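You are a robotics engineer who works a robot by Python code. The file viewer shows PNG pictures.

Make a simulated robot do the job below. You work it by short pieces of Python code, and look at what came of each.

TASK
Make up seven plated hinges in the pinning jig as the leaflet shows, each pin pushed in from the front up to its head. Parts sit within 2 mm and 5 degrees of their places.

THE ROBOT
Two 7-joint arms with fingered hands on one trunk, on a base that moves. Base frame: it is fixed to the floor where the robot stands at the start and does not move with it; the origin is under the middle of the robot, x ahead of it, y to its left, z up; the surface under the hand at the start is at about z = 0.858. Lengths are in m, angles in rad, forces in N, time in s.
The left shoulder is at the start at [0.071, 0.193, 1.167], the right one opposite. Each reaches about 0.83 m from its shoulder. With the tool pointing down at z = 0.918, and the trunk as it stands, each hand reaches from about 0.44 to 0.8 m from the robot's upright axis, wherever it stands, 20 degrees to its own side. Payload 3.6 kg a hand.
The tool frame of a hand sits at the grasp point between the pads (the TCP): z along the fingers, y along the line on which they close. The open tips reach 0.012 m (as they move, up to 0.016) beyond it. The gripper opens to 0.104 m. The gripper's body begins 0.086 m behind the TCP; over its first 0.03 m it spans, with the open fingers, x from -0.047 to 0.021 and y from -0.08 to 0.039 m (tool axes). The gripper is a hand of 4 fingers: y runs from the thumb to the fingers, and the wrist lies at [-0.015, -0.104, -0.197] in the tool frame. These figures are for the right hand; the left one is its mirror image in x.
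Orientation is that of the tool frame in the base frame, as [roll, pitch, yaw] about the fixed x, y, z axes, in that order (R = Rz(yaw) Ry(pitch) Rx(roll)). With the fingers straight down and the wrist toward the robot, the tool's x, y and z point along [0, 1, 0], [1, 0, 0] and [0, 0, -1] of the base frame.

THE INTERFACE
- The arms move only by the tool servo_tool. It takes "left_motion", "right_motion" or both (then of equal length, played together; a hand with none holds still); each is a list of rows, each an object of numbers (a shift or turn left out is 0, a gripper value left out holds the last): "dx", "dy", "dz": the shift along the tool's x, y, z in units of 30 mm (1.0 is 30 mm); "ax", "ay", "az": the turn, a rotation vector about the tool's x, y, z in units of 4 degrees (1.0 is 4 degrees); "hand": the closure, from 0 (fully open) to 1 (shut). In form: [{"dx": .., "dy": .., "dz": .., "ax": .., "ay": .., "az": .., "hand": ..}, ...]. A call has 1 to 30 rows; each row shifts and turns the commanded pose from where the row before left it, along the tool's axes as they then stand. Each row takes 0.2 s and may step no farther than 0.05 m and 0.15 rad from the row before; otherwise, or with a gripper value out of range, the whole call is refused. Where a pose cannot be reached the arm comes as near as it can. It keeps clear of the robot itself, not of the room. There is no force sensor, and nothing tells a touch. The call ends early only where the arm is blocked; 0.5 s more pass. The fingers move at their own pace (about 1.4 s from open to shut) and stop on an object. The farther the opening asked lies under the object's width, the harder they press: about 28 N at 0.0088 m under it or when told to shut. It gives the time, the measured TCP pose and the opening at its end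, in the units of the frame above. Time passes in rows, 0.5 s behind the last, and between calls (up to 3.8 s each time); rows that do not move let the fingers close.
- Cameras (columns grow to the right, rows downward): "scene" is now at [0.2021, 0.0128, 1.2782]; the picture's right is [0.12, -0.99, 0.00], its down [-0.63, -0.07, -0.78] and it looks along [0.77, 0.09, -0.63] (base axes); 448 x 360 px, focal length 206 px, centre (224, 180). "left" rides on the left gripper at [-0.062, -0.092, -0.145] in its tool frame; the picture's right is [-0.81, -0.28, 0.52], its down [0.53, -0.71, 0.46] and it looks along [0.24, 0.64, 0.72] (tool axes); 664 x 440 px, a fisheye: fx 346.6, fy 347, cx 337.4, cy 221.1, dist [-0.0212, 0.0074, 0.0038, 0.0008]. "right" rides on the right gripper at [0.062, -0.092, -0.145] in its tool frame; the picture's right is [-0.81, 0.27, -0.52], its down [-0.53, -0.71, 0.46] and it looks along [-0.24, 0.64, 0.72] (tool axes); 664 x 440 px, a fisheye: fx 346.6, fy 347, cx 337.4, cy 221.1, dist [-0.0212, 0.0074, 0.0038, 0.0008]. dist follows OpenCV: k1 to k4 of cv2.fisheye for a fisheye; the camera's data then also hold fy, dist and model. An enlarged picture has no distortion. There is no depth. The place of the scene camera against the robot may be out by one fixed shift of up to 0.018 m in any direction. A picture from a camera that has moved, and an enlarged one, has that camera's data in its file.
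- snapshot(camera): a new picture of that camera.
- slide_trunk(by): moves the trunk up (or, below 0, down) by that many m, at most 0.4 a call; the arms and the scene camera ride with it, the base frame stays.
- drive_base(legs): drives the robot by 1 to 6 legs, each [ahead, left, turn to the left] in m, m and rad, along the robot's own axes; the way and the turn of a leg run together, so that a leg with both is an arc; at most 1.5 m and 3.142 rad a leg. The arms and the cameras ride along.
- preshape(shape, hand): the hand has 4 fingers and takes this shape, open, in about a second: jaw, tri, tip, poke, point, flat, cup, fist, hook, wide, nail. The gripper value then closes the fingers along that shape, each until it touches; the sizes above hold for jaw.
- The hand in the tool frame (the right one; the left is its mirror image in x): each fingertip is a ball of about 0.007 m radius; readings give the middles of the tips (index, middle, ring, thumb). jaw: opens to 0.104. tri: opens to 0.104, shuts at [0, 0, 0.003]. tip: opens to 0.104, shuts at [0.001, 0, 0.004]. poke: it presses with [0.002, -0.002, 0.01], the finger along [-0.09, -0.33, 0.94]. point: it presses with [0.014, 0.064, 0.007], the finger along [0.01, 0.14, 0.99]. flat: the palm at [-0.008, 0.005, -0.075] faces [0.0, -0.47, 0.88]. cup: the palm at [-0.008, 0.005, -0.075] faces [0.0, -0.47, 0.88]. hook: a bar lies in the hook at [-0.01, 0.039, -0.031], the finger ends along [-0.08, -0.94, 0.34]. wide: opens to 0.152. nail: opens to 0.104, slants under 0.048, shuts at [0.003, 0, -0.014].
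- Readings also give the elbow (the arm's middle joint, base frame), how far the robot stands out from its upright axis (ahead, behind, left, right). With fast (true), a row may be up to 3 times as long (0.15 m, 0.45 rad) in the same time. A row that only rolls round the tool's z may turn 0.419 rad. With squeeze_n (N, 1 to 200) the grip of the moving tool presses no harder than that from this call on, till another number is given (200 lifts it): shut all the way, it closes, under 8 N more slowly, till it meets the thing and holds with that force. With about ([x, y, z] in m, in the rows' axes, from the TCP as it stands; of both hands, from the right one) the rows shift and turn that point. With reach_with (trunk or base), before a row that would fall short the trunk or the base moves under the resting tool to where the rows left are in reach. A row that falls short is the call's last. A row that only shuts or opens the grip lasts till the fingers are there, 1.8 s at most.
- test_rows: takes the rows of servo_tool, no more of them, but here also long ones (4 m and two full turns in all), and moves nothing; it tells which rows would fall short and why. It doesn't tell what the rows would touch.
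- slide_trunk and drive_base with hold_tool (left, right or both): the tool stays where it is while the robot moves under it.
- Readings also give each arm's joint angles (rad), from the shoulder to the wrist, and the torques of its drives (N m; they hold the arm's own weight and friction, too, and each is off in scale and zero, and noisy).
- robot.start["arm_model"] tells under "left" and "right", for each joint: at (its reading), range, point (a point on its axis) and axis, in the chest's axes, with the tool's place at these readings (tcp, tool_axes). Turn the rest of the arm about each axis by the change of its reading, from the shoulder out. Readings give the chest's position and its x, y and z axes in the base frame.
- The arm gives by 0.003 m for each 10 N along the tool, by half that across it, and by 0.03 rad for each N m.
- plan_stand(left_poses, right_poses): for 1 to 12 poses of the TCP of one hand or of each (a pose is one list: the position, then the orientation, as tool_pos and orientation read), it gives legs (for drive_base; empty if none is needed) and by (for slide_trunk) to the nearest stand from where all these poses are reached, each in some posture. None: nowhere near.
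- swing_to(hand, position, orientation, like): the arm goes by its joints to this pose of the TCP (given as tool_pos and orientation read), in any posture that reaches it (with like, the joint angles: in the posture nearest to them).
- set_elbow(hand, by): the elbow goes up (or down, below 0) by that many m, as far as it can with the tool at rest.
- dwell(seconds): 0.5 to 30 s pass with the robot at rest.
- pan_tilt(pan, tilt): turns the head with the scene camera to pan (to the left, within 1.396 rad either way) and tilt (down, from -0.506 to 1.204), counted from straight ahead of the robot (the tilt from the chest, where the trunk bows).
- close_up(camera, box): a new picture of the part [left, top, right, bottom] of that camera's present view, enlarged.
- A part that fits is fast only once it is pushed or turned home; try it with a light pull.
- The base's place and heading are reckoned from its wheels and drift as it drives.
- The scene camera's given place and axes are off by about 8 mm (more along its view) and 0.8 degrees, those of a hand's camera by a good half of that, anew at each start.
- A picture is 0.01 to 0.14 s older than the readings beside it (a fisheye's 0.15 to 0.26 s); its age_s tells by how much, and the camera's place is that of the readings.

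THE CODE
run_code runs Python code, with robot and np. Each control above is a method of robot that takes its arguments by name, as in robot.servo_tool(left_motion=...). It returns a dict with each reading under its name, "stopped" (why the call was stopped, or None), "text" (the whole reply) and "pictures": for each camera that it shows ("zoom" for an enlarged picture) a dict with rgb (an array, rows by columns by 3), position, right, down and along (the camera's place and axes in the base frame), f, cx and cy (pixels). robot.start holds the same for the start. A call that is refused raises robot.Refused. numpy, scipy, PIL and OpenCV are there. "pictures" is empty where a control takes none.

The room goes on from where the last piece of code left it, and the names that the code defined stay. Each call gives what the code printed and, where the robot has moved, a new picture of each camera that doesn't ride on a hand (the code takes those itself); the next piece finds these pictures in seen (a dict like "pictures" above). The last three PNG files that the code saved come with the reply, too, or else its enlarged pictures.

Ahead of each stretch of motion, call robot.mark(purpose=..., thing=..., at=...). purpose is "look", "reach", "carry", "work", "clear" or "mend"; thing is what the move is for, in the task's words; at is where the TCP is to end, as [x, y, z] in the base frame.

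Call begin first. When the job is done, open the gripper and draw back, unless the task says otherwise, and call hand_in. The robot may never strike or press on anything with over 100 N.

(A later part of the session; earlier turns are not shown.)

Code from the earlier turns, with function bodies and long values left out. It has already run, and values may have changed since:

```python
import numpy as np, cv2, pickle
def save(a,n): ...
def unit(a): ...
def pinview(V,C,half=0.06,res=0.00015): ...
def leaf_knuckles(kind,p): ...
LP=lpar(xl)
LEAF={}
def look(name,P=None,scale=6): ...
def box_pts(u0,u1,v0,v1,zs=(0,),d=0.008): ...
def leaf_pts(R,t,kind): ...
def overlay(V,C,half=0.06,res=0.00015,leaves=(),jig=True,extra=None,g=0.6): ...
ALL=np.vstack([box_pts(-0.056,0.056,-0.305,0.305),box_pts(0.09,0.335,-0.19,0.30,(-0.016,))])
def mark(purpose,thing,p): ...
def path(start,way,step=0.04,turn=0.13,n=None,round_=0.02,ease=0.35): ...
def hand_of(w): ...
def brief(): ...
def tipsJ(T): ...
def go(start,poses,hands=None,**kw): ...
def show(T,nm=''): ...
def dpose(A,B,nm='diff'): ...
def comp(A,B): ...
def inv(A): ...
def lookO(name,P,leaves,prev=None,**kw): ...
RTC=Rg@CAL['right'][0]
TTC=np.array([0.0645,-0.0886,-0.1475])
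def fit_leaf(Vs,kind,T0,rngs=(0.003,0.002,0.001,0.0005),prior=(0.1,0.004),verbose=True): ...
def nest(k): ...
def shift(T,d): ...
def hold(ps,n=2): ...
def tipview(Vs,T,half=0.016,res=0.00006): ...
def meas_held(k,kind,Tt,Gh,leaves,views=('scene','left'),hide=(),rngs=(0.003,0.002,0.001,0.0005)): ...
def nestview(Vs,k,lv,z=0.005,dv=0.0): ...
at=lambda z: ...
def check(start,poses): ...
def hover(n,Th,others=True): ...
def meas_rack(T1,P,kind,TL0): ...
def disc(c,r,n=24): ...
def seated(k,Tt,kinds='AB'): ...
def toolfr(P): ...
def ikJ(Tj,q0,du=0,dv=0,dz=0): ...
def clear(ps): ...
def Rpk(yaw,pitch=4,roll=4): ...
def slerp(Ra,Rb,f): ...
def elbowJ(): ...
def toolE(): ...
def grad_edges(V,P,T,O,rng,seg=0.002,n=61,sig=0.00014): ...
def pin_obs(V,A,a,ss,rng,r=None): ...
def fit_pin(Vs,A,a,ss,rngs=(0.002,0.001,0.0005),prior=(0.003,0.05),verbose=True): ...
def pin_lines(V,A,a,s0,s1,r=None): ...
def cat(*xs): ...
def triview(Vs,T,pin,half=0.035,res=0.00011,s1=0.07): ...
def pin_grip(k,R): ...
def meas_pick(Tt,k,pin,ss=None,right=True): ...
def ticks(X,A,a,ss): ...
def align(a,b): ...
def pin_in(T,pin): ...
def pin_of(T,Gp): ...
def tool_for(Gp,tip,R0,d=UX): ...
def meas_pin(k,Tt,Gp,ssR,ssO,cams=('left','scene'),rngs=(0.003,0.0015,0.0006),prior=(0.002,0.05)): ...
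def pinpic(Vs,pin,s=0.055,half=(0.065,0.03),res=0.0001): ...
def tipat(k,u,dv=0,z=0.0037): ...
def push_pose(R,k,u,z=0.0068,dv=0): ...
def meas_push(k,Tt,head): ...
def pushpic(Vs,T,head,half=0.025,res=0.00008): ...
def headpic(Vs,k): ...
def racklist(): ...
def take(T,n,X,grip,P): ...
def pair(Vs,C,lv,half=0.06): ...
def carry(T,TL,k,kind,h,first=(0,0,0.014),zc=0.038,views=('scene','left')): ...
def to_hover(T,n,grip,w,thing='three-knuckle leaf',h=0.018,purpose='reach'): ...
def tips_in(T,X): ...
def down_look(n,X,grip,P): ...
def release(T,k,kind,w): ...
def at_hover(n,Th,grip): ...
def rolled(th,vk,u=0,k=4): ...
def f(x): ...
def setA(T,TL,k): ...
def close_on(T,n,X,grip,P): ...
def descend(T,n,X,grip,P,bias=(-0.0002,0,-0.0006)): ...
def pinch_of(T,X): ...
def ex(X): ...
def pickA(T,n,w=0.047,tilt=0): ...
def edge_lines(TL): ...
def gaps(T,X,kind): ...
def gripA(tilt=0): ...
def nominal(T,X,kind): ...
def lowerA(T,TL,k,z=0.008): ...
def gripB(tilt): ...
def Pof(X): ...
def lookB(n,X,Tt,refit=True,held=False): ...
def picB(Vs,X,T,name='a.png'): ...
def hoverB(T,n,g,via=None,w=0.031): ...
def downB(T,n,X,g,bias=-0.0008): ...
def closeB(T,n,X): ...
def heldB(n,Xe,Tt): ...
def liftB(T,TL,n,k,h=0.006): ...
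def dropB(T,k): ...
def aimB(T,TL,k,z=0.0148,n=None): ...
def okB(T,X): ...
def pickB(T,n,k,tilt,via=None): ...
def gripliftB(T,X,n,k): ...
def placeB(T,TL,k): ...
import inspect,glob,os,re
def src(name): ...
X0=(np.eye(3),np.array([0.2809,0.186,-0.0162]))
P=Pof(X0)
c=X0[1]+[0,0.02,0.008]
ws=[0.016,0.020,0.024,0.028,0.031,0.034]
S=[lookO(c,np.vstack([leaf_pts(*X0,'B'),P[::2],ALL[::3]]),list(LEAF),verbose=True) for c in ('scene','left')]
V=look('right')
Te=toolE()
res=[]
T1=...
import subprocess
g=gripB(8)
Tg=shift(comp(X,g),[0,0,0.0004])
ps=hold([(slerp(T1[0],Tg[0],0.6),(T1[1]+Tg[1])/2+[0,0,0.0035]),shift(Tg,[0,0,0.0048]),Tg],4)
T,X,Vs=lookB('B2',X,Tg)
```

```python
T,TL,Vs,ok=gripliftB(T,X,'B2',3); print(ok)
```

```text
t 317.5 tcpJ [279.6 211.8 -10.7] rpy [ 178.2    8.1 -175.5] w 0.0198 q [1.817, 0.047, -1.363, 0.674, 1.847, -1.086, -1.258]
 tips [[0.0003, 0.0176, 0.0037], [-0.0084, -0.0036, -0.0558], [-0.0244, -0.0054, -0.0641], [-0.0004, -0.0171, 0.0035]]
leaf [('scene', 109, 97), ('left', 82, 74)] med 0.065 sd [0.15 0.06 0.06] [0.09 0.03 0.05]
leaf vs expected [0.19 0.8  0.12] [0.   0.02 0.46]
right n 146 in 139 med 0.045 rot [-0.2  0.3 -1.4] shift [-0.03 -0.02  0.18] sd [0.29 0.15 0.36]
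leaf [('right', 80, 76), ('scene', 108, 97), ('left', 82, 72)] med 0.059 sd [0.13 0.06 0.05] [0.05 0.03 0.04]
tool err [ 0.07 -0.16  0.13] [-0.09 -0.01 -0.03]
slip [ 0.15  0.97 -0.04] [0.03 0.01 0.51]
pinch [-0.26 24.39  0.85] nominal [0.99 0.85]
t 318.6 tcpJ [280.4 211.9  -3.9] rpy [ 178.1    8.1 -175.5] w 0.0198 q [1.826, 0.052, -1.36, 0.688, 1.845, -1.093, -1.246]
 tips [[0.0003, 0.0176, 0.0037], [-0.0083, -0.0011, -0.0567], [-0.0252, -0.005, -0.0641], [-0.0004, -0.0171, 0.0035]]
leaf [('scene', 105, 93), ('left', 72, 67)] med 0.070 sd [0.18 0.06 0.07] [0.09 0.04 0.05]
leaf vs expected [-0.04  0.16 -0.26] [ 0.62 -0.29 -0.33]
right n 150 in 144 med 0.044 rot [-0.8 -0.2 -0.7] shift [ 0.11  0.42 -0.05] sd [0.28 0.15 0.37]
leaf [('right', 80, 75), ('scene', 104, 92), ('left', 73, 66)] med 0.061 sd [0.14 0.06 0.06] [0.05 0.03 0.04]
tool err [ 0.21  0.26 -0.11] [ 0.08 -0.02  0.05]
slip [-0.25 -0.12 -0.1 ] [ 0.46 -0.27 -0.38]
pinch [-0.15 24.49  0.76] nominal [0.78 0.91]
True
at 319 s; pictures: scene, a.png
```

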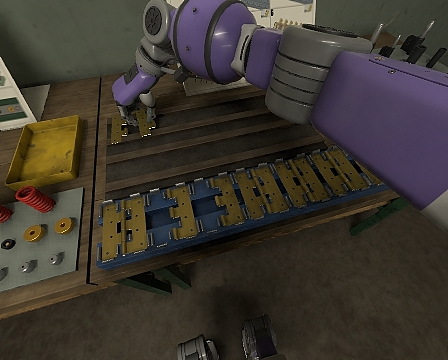

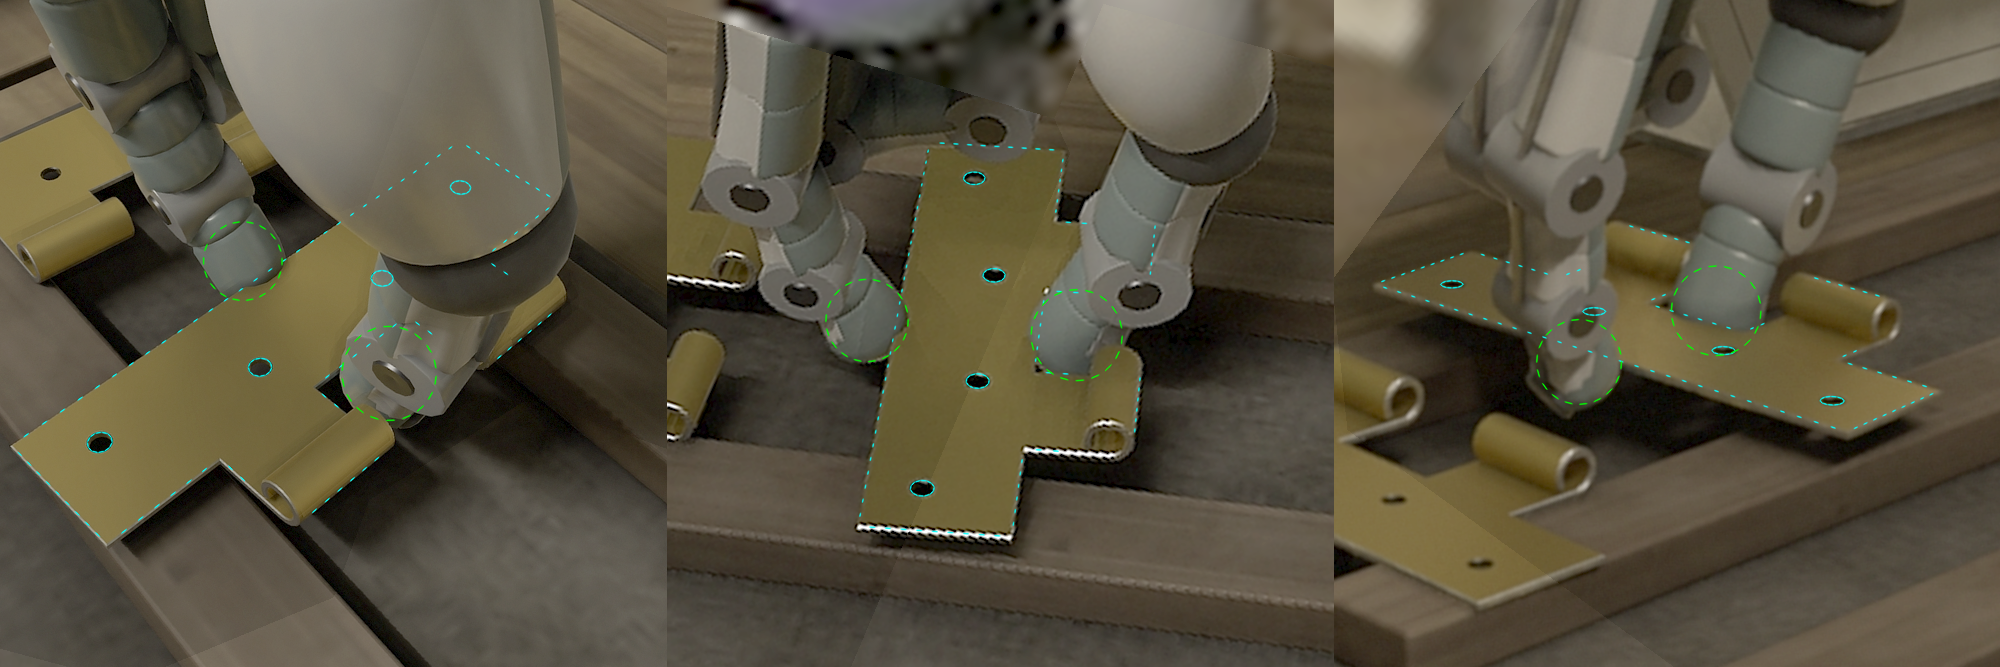

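```python
T,TL,Vs,ok=placeB(T,TL,3); print(ok)
```

```text
t 323.1 tcpJ [  0.9 109.2  26.4] rpy [178.6   7.8 179.6] w 0.0198 q [1.854, 0.908, -1.599, 2.367, 1.285, -0.848, -0.127]
 tips [[0.0003, 0.0176, 0.0037], [-0.0083, -0.0011, -0.0567], [-0.0252, -0.005, -0.0641], [-0.0004, -0.0171, 0.0035]]
right n 437 in 392 med 0.082 rot [-0.6 -1.6  3.9] shift [ 1.03 -2.15 -1.02] sd [0.22 0.11 0.19]
tool err [ 0.89 -1.9  -0.94] [-0.03 -0.09  0.22]
scene n 1804 in 1543 med 0.083 rot [ 1.1 -0.3  0.7] shift [ 0.11 -0.03  0.44] sd [0.07 0.06 0.06]
left n 750 in 585 med 0.096 rot [ 0.7 -0.6  0.6] shift [0.23 0.34 0.02] sd [0.1  0.09 0.1 ]
leaf [('right', 73, 69), ('scene', 75, 69), ('left', 66, 57)] med 0.084 sd [0.17 0.07 0.09] [0.04 0.04 0.04]
slip [ 0.02 -0.29  0.4 ] [-0.08  0.03 -0.15]
leaf vs nest [ 1.01 -2.19 19.47] [-0.11 -0.06  0.07]
nominal [0.44 0.52]
t 324.6 tcpJ [ -0.7 113.3  21.6] rpy [178.6   7.8 179.6] w 0.0198 q [1.843, 0.895, -1.604, 2.365, 1.262, -0.846, -0.113]
 tips [[0.0003, 0.0176, 0.0037], [-0.0083, -0.0011, -0.0567], [-0.0252, -0.005, -0.0641], [-0.0004, -0.0171, 0.0035]]
right n 406 in 356 med 0.080 rot [-1.7 -1.7  1.2] shift [-0.43  1.28  0.27] sd [0.21 0.11 0.2 ]
tool err [-0.31  1.16  0.26] [-0.1  -0.1   0.07]
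scene n 1786 in 1533 med 0.083 rot [ 1.1 -0.3  0.7] shift [ 0.1  -0.03  0.43] sd [0.07 0.06 0.06]
leaf [('right', 71, 67), ('scene', 75, 68)] med 0.066 sd [0.3  0.21 0.11] [0.06 0.06 0.12]
slip [-0.02  0.04 -0.05] [-0.07  0.11  0.09]
leaf vs nest [ 0.16  1.29 15.43] [-0.17  0.01  0.16]
aim ok False
False
at 325 s; pictures: scene, b.png
```

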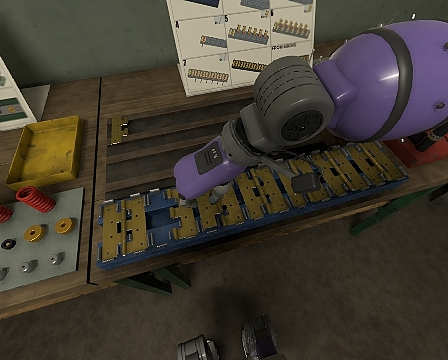

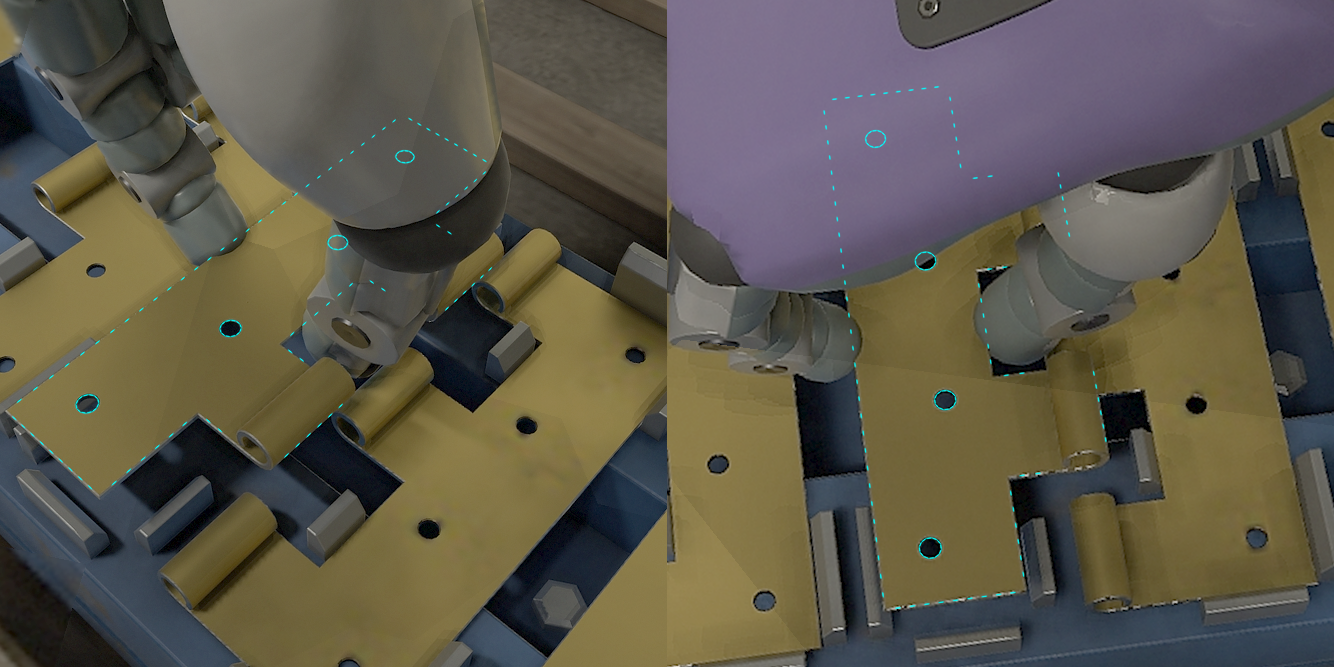

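```python
T,TL,Vs,ok=aimB(T,shift(TL,[0,-0.0002,0]),3,z=0.0157-nominal(T,TL,'B')[1]/1000,n=1)
if ok: T,Vs,ok=dropB(T,3)
print(ok)
```

```text
t 325.7 tcpJ [ -1.5 112.4  20.8] rpy [178.6   7.8 179.1] w 0.0198 q [1.84, 0.901, -1.602, 2.368, 1.253, -0.848, -0.101]
 tips [[0.0003, 0.0176, 0.0037], [-0.0083, -0.0011, -0.0567], [-0.0252, -0.005, -0.0641], [-0.0004, -0.0171, 0.0035]]
right n 414 in 370 med 0.076 rot [-2.2  0.1 -6.3] shift [-1.11  0.76  0.32] sd [0.21 0.11 0.2 ]
tool err [-0.56 -0.07  0.11] [-0.12  0.01 -0.36]
scene n 1781 in 1520 med 0.083 rot [ 1.1 -0.3  0.6] shift [ 0.11 -0.02  0.44] sd [0.07 0.06 0.06]
leaf [('right', 78, 75), ('scene', 75, 69)] med 0.044 sd [0.25 0.19 0.1 ] [0.06 0.06 0.12]
slip [-0.01  0.23 -0.05] [0.11 0.05 0.02]
leaf vs nest [-0.27  0.25 15.24] [-0.02  0.05 -0.34]
aim ok False
False
at 326 s; pictures: scene, b.png
```

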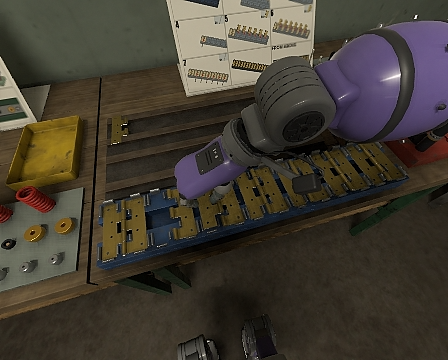

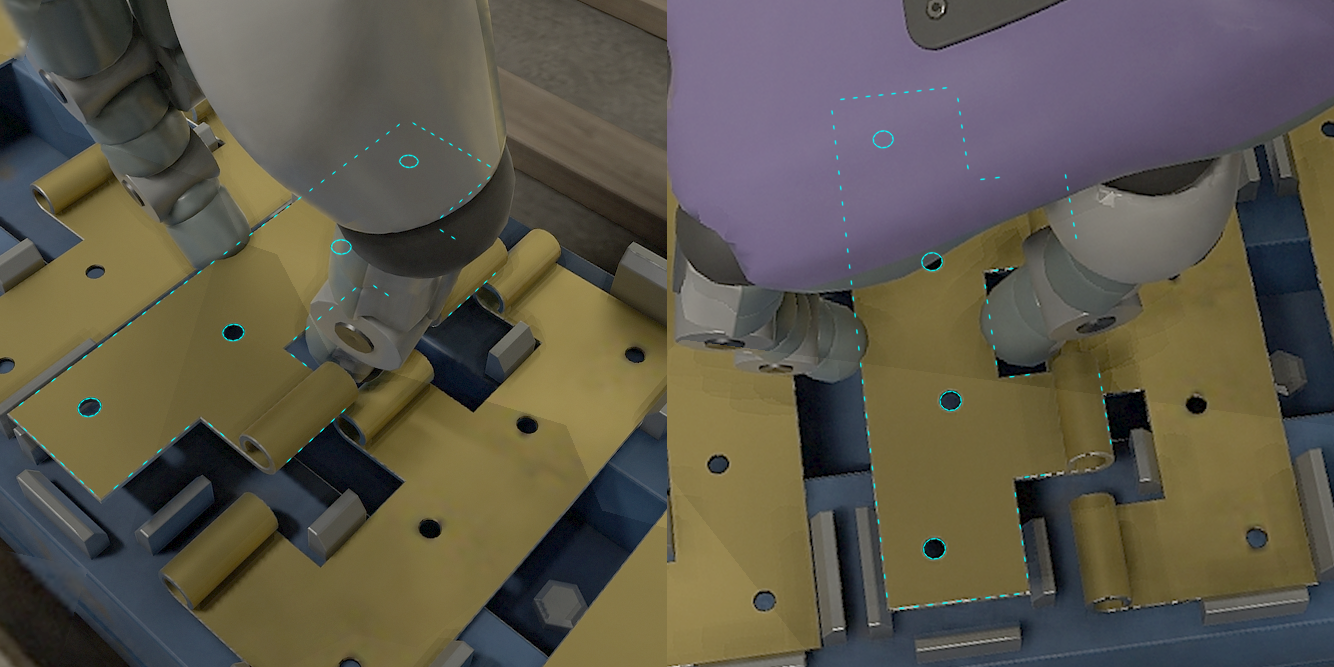

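```python
for n in sorted(LEAF):
    if '#' in n: dpose(LEAF[n],nest(int(n[-1])),n)
print(subprocess.run(r"grep -n 'KN\b\|KN *=\|KNU' /workdir/runs/start0/lib*.py | head -20",shell=True,capture_output=True,text=True).stdout)
src('leaf_samples')
```

```text
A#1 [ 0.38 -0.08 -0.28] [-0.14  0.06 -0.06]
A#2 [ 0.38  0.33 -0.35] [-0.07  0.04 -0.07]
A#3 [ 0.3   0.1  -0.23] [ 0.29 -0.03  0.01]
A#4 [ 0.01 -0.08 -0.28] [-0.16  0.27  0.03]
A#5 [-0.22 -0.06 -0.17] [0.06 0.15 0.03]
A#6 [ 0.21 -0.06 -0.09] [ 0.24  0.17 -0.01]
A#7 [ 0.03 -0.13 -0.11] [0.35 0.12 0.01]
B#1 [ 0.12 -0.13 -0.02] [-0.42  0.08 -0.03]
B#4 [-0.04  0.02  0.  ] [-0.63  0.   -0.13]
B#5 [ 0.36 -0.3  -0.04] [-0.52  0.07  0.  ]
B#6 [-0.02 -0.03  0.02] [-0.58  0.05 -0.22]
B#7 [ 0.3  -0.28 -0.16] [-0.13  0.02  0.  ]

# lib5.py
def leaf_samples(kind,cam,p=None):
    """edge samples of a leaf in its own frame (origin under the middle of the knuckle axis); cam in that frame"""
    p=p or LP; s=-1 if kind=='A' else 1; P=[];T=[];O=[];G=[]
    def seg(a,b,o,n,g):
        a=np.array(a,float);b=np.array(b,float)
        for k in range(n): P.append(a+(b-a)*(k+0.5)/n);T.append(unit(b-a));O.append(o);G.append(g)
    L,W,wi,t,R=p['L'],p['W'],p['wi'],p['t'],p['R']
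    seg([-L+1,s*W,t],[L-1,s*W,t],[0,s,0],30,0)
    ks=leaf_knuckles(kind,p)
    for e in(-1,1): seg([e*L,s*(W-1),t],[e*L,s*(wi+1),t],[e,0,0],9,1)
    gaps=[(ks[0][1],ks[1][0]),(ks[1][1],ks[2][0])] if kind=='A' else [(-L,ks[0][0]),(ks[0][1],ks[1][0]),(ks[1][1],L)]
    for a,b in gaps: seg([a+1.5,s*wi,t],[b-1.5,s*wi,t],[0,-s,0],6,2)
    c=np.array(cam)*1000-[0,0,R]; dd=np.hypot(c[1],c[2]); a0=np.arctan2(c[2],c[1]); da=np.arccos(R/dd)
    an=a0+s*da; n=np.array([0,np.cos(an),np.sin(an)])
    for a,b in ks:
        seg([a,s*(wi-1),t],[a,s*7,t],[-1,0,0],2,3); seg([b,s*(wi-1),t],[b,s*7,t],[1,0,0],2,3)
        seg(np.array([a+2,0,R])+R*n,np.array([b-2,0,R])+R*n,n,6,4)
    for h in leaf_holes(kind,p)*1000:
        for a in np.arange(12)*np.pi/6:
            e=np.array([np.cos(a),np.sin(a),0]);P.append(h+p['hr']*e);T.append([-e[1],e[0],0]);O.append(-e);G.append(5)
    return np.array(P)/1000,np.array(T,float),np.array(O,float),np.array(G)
at 326 s; pictures: none, as the robot has not moved
```

```python
print(leaf_knuckles('A',LP),leaf_knuckles('B',LP))
XA=fit_leaf(Vs,'A',LEAF['A#3'],(0.001,0.0005)); dpose(XA,nest(3),'A3')
XA=fit_leaf(Vs[:1],'A',LEAF['A#3'],(0.001,0.0005),prior=(0.003,0.0006)); dpose(XA,nest(3),'A3 right only')
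XB=fit_leaf(Vs[:1],'B',TL,(0.001,0.0005),prior=(0.003,0.0006)); dpose(XB,nest(3),'B right only')
save(np.hstack([overlay(V,nest(3)[1]+[-0.02,0,0.008],0.035,0.00008,leaves=[('A',XA),('B',TL)],jig=False) for V in Vs])[:,:2000],'a.png')
```

```text
[(np.float64(-50.9683730745687), np.float64(-31.661788740003274)), (np.float64(-9.690543950817453), np.float64(9.690543950817453)), (np.float64(31.661788740003274), np.float64(50.9683730745687))] [(np.float64(-30.097686896700214), np.float64(-10.759238149725482)), (np.float64(10.759238149725482), np.float64(30.097686896700214))]
leaf [('right', 121, 106), ('scene', 77, 76)] med 0.067 sd [0.37 0.11 0.06] [0.06 0.03 0.11]
A3 [ 0.29  0.14 -0.23] [0.24 0.01 0.06]
leaf [('right', 121, 116)] med 0.073 sd [0.16 0.13 0.07] [0.12 0.07 0.21]
A3 right only [ 0.43  0.22 -0.44] [ 0.28 -0.08  0.01]
leaf [('right', 78, 75)] med 0.030 sd [0.15 0.15 0.11] [0.11 0.17 0.27]
B right only [-0.24  0.29 15.17] [-0.    0.06 -0.34]
at 326 s; pictures: a.png
```

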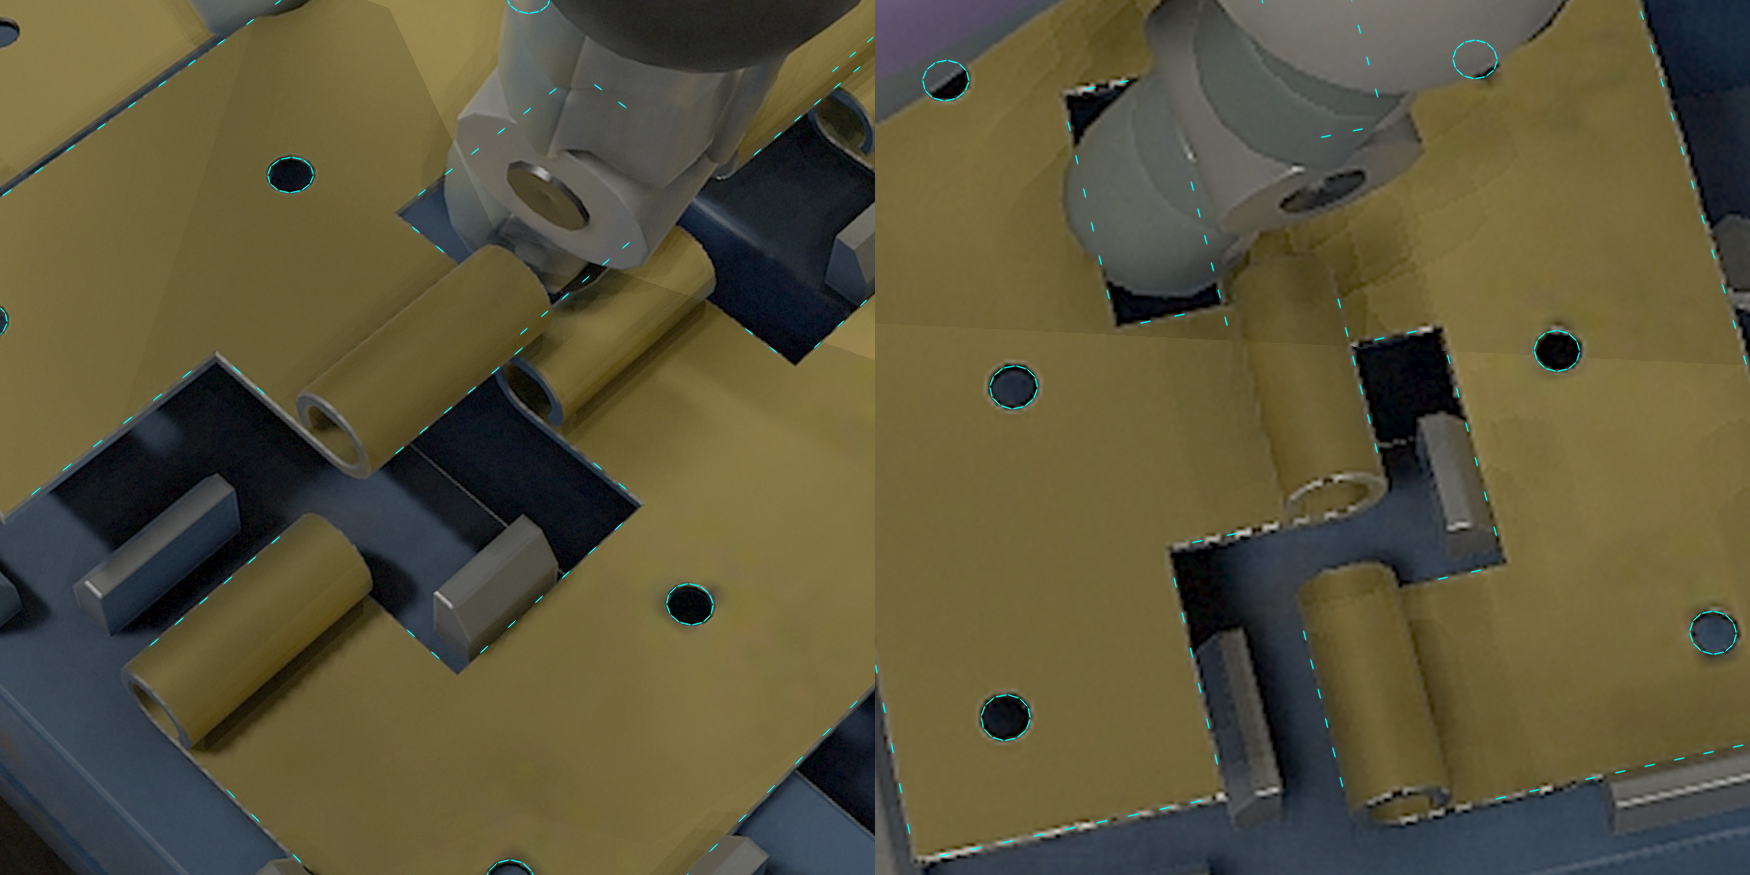

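```python
T,Vs,ok=dropB(T,3); print(ok)
```

```text
t 327.2 tcpJ [ -1.  112.4  20.7] rpy [178.7   7.9 179.1] w 0.0296 q [1.84, 0.901, -1.602, 2.367, 1.255, -0.846, -0.105]
 tips [[0.0, 0.0212, 0.0039], [-0.0091, -0.0034, -0.0553], [-0.0253, -0.0065, -0.062], [0.0014, -0.02, 0.0019]]
scene n 1710 in 1474 med 0.090 rot [ 1.1 -0.4  0.7] shift [ 0.   -0.    0.48] sd [0.07 0.06 0.06]
left n 718 in 536 med 0.104 rot [ 0.5 -0.8  0.6] shift [ 0.29  0.09 -0.21] sd [0.1  0.09 0.11]
right n 305 in 279 med 0.070 rot [-0.7 -1.2  0.6] shift [0.32 0.08 0.22] sd [0.27 0.13 0.21]
leaf [('right', 128, 103), ('scene', 77, 77), ('left', 17, 12)] med 0.065 sd [0.26 0.1  0.06] [0.05 0.03 0.08]
A in nest [ 0.22 -0.1  -0.13] [0.05 0.05 0.02]
leaf [('right', 86, 67), ('scene', 86, 81), ('left', 55, 48)] med 0.085 sd [0.18 0.1  0.08] [0.05 0.03 0.05]
B in nest [0.26 0.04 0.  ] [-0.55 -0.21  0.14]
seated True
True
at 327 s; pictures: scene, a.png
```

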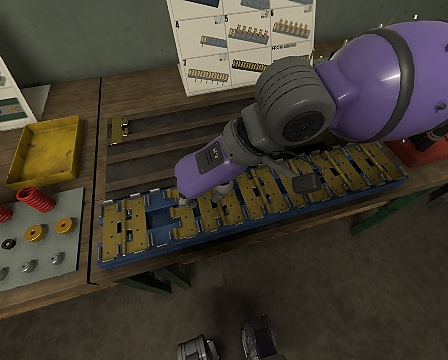

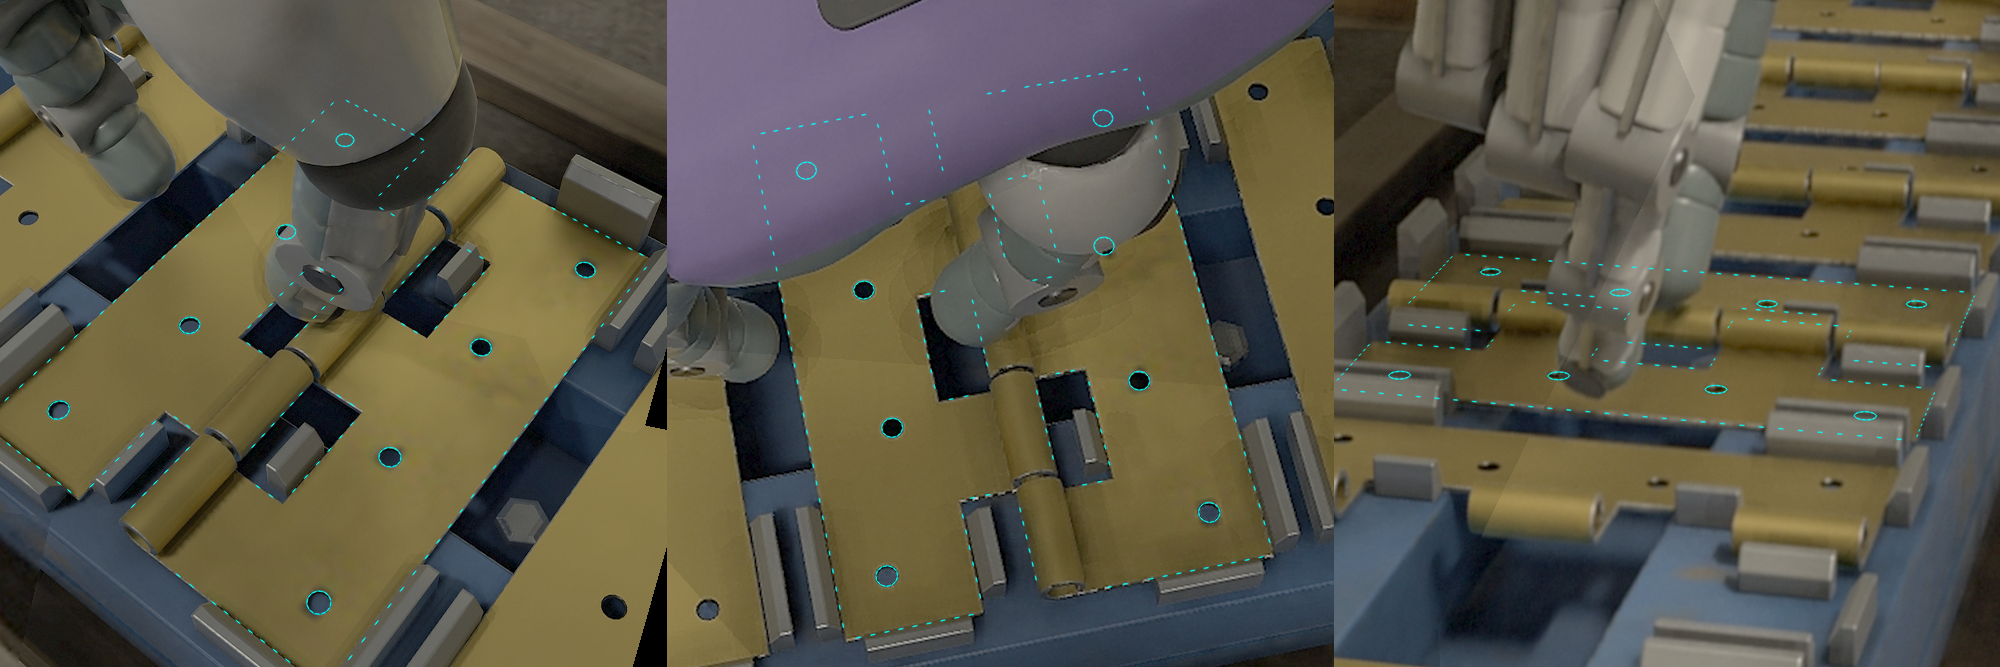

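```python
for n in ['tri','tri_px','pinview','pair','line_res','leaf_edges','draw','edges_of','find_edges']: src(n)
print(subprocess.run(r"grep -n -A32 '^class View' /workdir/runs/start0/lib*.py | cut -d- -f2- | tail -60",shell=True,capture_output=True,text=True).stdout)
tp=tipsJ(T); c=tp[3]+T[0]@[0.007,-0.006,-0.012]
REF=(T,Vs)
save(np.hstack([overlay(V,c,0.02,0.00006,jig=False) for V in Vs])[:,:2000],'a.png')
```

```text
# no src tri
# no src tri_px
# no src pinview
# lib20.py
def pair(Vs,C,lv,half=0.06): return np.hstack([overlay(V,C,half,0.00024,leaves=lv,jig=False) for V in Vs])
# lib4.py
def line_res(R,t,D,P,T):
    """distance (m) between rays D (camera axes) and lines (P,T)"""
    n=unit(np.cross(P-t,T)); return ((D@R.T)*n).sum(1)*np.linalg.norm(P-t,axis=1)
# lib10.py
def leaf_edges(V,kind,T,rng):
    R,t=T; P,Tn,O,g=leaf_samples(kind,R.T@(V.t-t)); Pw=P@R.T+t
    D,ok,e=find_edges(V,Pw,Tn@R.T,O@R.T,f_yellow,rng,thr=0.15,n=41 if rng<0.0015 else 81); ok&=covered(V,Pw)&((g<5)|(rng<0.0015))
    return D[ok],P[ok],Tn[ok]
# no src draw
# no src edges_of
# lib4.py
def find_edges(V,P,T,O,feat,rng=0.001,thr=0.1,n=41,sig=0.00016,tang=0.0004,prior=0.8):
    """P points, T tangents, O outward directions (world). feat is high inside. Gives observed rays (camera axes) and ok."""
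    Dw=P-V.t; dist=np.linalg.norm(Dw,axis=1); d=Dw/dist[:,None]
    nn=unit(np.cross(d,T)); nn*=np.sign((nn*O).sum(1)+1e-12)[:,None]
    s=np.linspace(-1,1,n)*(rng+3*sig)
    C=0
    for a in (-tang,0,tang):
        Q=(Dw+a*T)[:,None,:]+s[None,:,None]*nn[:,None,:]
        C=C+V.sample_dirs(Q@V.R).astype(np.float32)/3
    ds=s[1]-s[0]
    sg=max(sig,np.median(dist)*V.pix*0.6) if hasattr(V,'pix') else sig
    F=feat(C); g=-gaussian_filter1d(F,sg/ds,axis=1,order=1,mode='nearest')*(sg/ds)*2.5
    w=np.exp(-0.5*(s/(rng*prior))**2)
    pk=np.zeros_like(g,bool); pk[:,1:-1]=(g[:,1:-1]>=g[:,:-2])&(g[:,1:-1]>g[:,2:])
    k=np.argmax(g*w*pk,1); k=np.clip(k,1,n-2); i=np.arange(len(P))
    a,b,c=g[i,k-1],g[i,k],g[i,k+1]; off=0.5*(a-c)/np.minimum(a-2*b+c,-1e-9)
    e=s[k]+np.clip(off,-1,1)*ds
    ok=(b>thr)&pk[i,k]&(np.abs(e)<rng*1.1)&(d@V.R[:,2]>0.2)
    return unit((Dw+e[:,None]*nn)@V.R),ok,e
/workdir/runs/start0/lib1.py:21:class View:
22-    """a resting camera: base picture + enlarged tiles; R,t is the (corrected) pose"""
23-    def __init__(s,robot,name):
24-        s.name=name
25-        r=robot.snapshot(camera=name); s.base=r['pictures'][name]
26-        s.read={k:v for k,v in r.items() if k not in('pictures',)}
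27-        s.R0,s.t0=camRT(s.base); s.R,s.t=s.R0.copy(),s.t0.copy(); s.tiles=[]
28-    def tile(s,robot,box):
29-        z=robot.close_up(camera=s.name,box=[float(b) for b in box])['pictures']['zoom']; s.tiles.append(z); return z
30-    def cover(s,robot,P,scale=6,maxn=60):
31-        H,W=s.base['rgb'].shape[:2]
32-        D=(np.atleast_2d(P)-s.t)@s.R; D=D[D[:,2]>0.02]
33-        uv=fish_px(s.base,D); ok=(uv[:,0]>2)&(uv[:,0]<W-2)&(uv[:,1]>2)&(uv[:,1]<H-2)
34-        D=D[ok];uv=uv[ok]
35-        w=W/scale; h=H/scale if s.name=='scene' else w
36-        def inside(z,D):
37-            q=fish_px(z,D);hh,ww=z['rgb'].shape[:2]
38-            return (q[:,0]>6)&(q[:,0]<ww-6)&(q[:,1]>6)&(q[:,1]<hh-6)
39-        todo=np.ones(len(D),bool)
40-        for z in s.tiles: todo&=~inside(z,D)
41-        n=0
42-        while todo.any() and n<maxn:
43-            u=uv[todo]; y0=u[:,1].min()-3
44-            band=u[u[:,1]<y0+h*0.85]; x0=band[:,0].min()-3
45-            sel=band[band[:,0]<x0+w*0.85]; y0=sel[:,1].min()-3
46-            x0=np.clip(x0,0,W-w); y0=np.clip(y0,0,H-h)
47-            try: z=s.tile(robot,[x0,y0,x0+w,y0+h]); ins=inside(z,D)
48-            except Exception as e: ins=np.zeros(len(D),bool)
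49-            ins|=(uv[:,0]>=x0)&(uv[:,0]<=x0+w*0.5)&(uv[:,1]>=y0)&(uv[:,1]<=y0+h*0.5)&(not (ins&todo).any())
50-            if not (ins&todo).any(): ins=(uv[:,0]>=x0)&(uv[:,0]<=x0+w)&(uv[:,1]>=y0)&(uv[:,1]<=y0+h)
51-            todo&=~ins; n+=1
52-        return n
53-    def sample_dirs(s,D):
at 327 s; pictures: a.png
```

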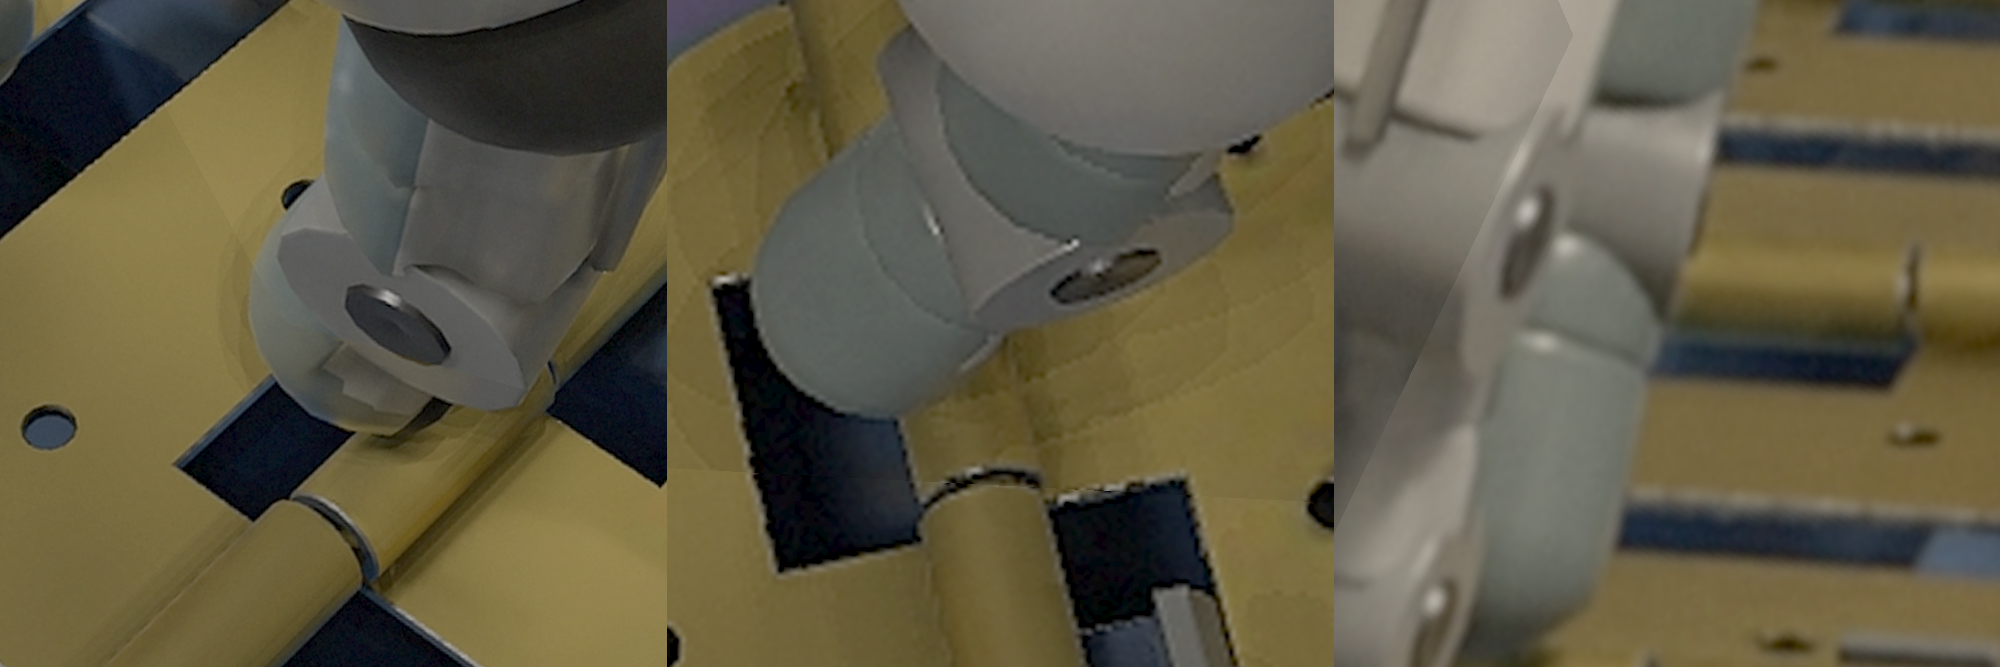

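```python
def rays_px(Vs,C,half,res,px):
    out=[]
    for V,q in zip(Vs,px):
        if q is None: continue
        G=pinview(V,np.array(C,float),half,res).pts(); x,y=q; x0,y0=int(x),int(y)
        p=G[y0,x0]+(x-x0)*(G[y0,x0+1]-G[y0,x0])+(y-y0)*(G[y0+1,x0]-G[y0,x0]); out.append((V.t,unit(p-V.t)))
    return out
def meet(rs):
    A=sum(np.eye(3)-np.outer(d,d) for o,d in rs); b=sum((np.eye(3)-np.outer(d,d))@o for o,d in rs); x=np.linalg.solve(A,b)
    return x,[round(1000*np.linalg.norm(np.cross(x-o,d)),2) for o,d in rs]
x,e=meet(rays_px(Vs,c,0.02,0.00006,[(398,325),(438,277),None])); CAP=(x-T[1])@T[0]; print(CAP*1000,e)
print(np.degrees(np.arccos(unit(x-Vs[0].t)@unit(x-Vs[1].t))))
def hoverB2(T,n,g):
    Tg=comp(LEAF[n],g); Th=shift(Tg,[0,0,0.02]); d=unit(np.r_[(Th[1]-T[1])[:2],0])
    mark('reach','two-knuckle leaf',Tg[1])
    way=[(T[0],np.r_[T[1][:2],0.044]),(Th[0],np.r_[Th[1][:2]-d[:2]*0.035,0.034]),Th]
    ps=hold(path(T,way,step=0.038,round_=0.022,ease=0.75),4); assert check(T,ps)
    go(T,ps); brief()
    return lookB(n,LEAF[n],Th)
g=gripB(13)
T,X,Vs=hoverB2(T,'B1',g); picB(Vs,X,T)
```

```text
[  8.6494 -31.9018 -17.4359] [np.float64(0.03), np.float64(0.03)]
29.857619201248433
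t 331.0 tcpJ [279.2 281.4  10.3] rpy [178.3  13.  179. ] w 0.0287 q [1.843, -0.051, -1.396, 0.742, 1.689, -0.932, -1.002]
 tips [[0.0, 0.0212, 0.0039], [-0.0079, -0.004, -0.0482], [-0.0252, -0.007, -0.0568], [-0.0002, -0.0229, 0.0027]]
leaf [('scene', 116, 99), ('left', 78, 57)] med 0.067 sd [0.16 0.06 0.07] [0.09 0.04 0.05]
right n 87 in 85 med 0.031 rot [0.2 0.  0. ] shift [-1.98  0.57  0.84] sd [0.35 0.32 0.44]
tool err [-1.99  0.59  0.85] [0.26 0.   0.22]
vs reading [-0.82 -0.08  0.01] [0.01 0.   0.  ]
pinch [-1.7  26.17 21.05] nominal [21.16 21.1 ] gaps [3.3 2.8]
at 331 s; pictures: scene, a.png
```

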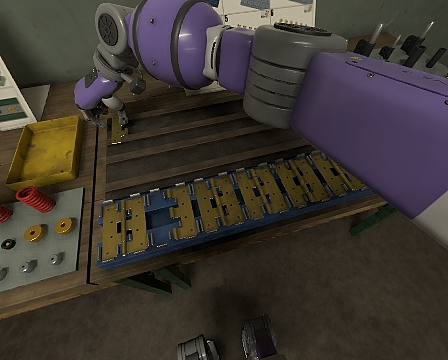

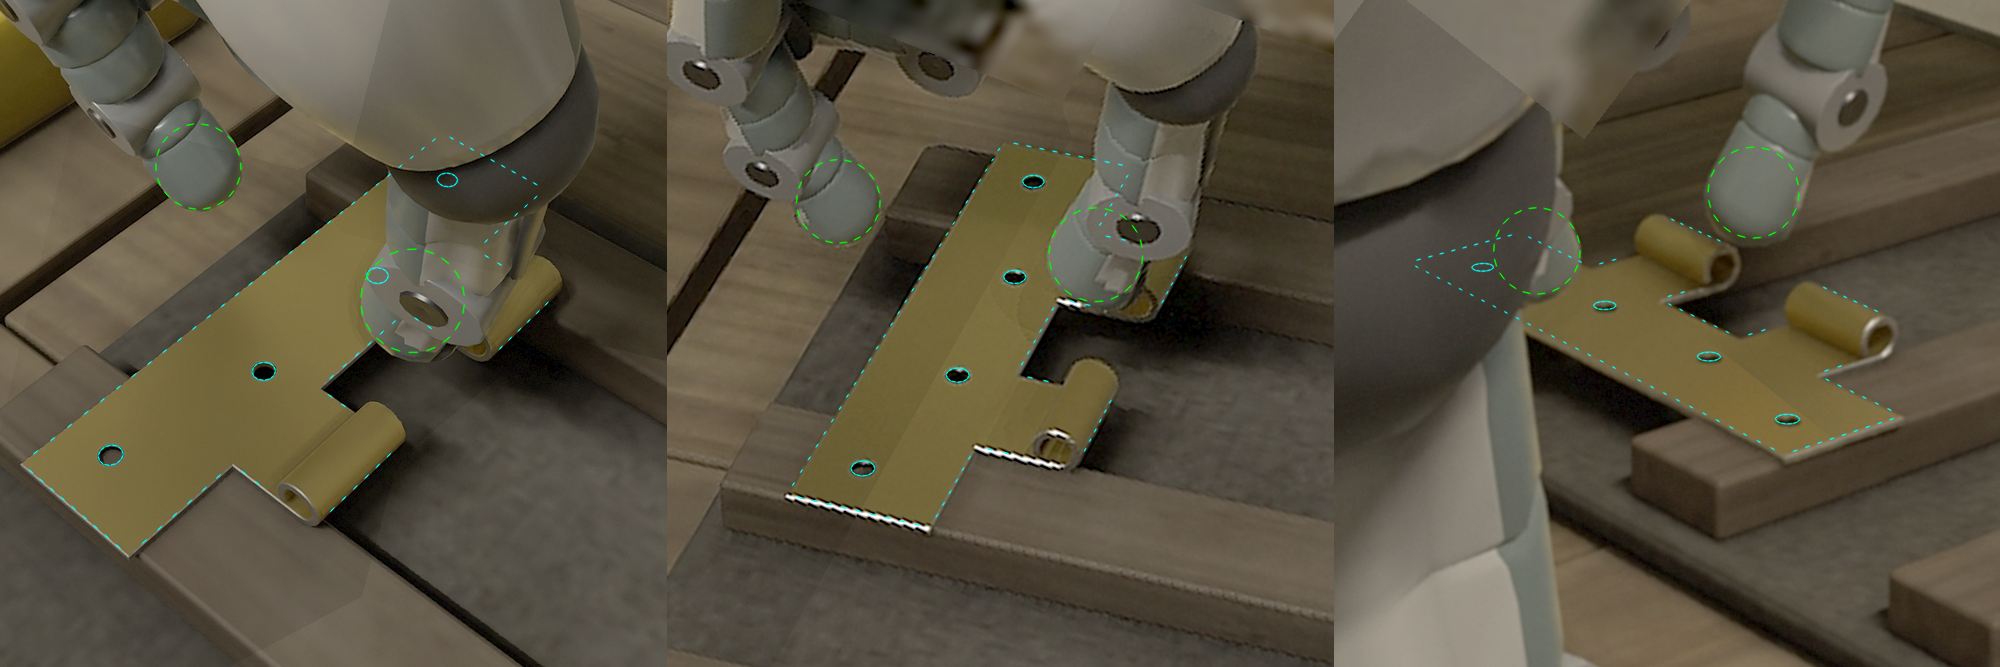

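```python
def cappic(T,Vs,cap):
    c=T[0]@cap+T[1]
    for V in Vs: V.cover(robot,box_pts(-0.01,0.01,-0.01,0.01,(-0.01,0.01))+c)
    ims=[]
    for V in Vs:
        im=overlay(V,c,0.008,0.00003,jig=False).copy(); n=im.shape[0]//2; im[n,n-8:n+9]=(0,255,0); im[n-8:n+9,n]=(0,255,0); ims.append(im)
    save(np.hstack(ims),'b.png'); print(ims[0].shape); return c
c=cappic(T,Vs,CAP)
```

```text
(533, 533, 3)
at 331 s; pictures: b.png
```

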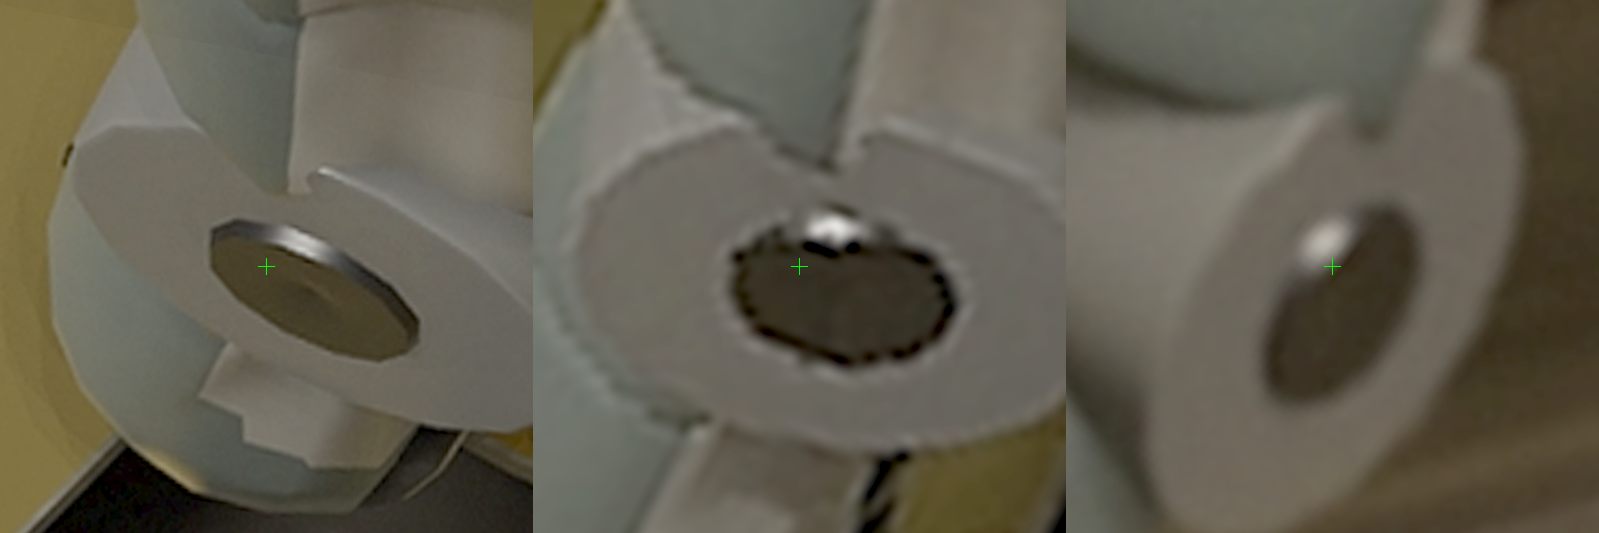

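```python
px=[(314,290),(845-533,288),(1341-1066,304)]
rs=rays_px(Vs,c,0.008,0.00003,px)
for sel in ([0,1,2],[1,2],[0,1],[0,2]):
    x,e=meet([rs[i] for i in sel]); print(sel,((x-T[1])@T[0]*1000).round(2),e)
print(CAP*1000)
```

```text
[0, 1, 2] [  7.96 -33.03 -15.79] [np.float64(0.13), np.float64(0.14), np.float64(0.25)]
[1, 2] [  7.97 -33.08 -15.74] [np.float64(0.19), np.float64(0.19)]
[0, 1] [  8.02 -33.08 -16.11] [np.float64(0.03), np.float64(0.03)]
[0, 2] [  8.02 -33.   -15.74] [np.float64(0.18), np.float64(0.18)]
[  8.6494 -31.9018 -17.4359]
at 331 s; pictures: none, as the robot has not moved
```

```python
cI=np.array([0.007,0.031,-0.013])
c0=REF[0][0]@cI+REF[0][1]; c1=T[0]@cI+T[1]
for V in Vs: V.cover(robot,box_pts(-0.01,0.01,-0.01,0.01,(-0.01,0.01))+c1)
save(np.vstack([np.hstack([overlay(V,cc,0.012,0.00004,jig=False) for V in W]) for cc,W in((c0,REF[1]),(c1,Vs))]),'b.png')
```

```text
at 331 s; pictures: b.png
```

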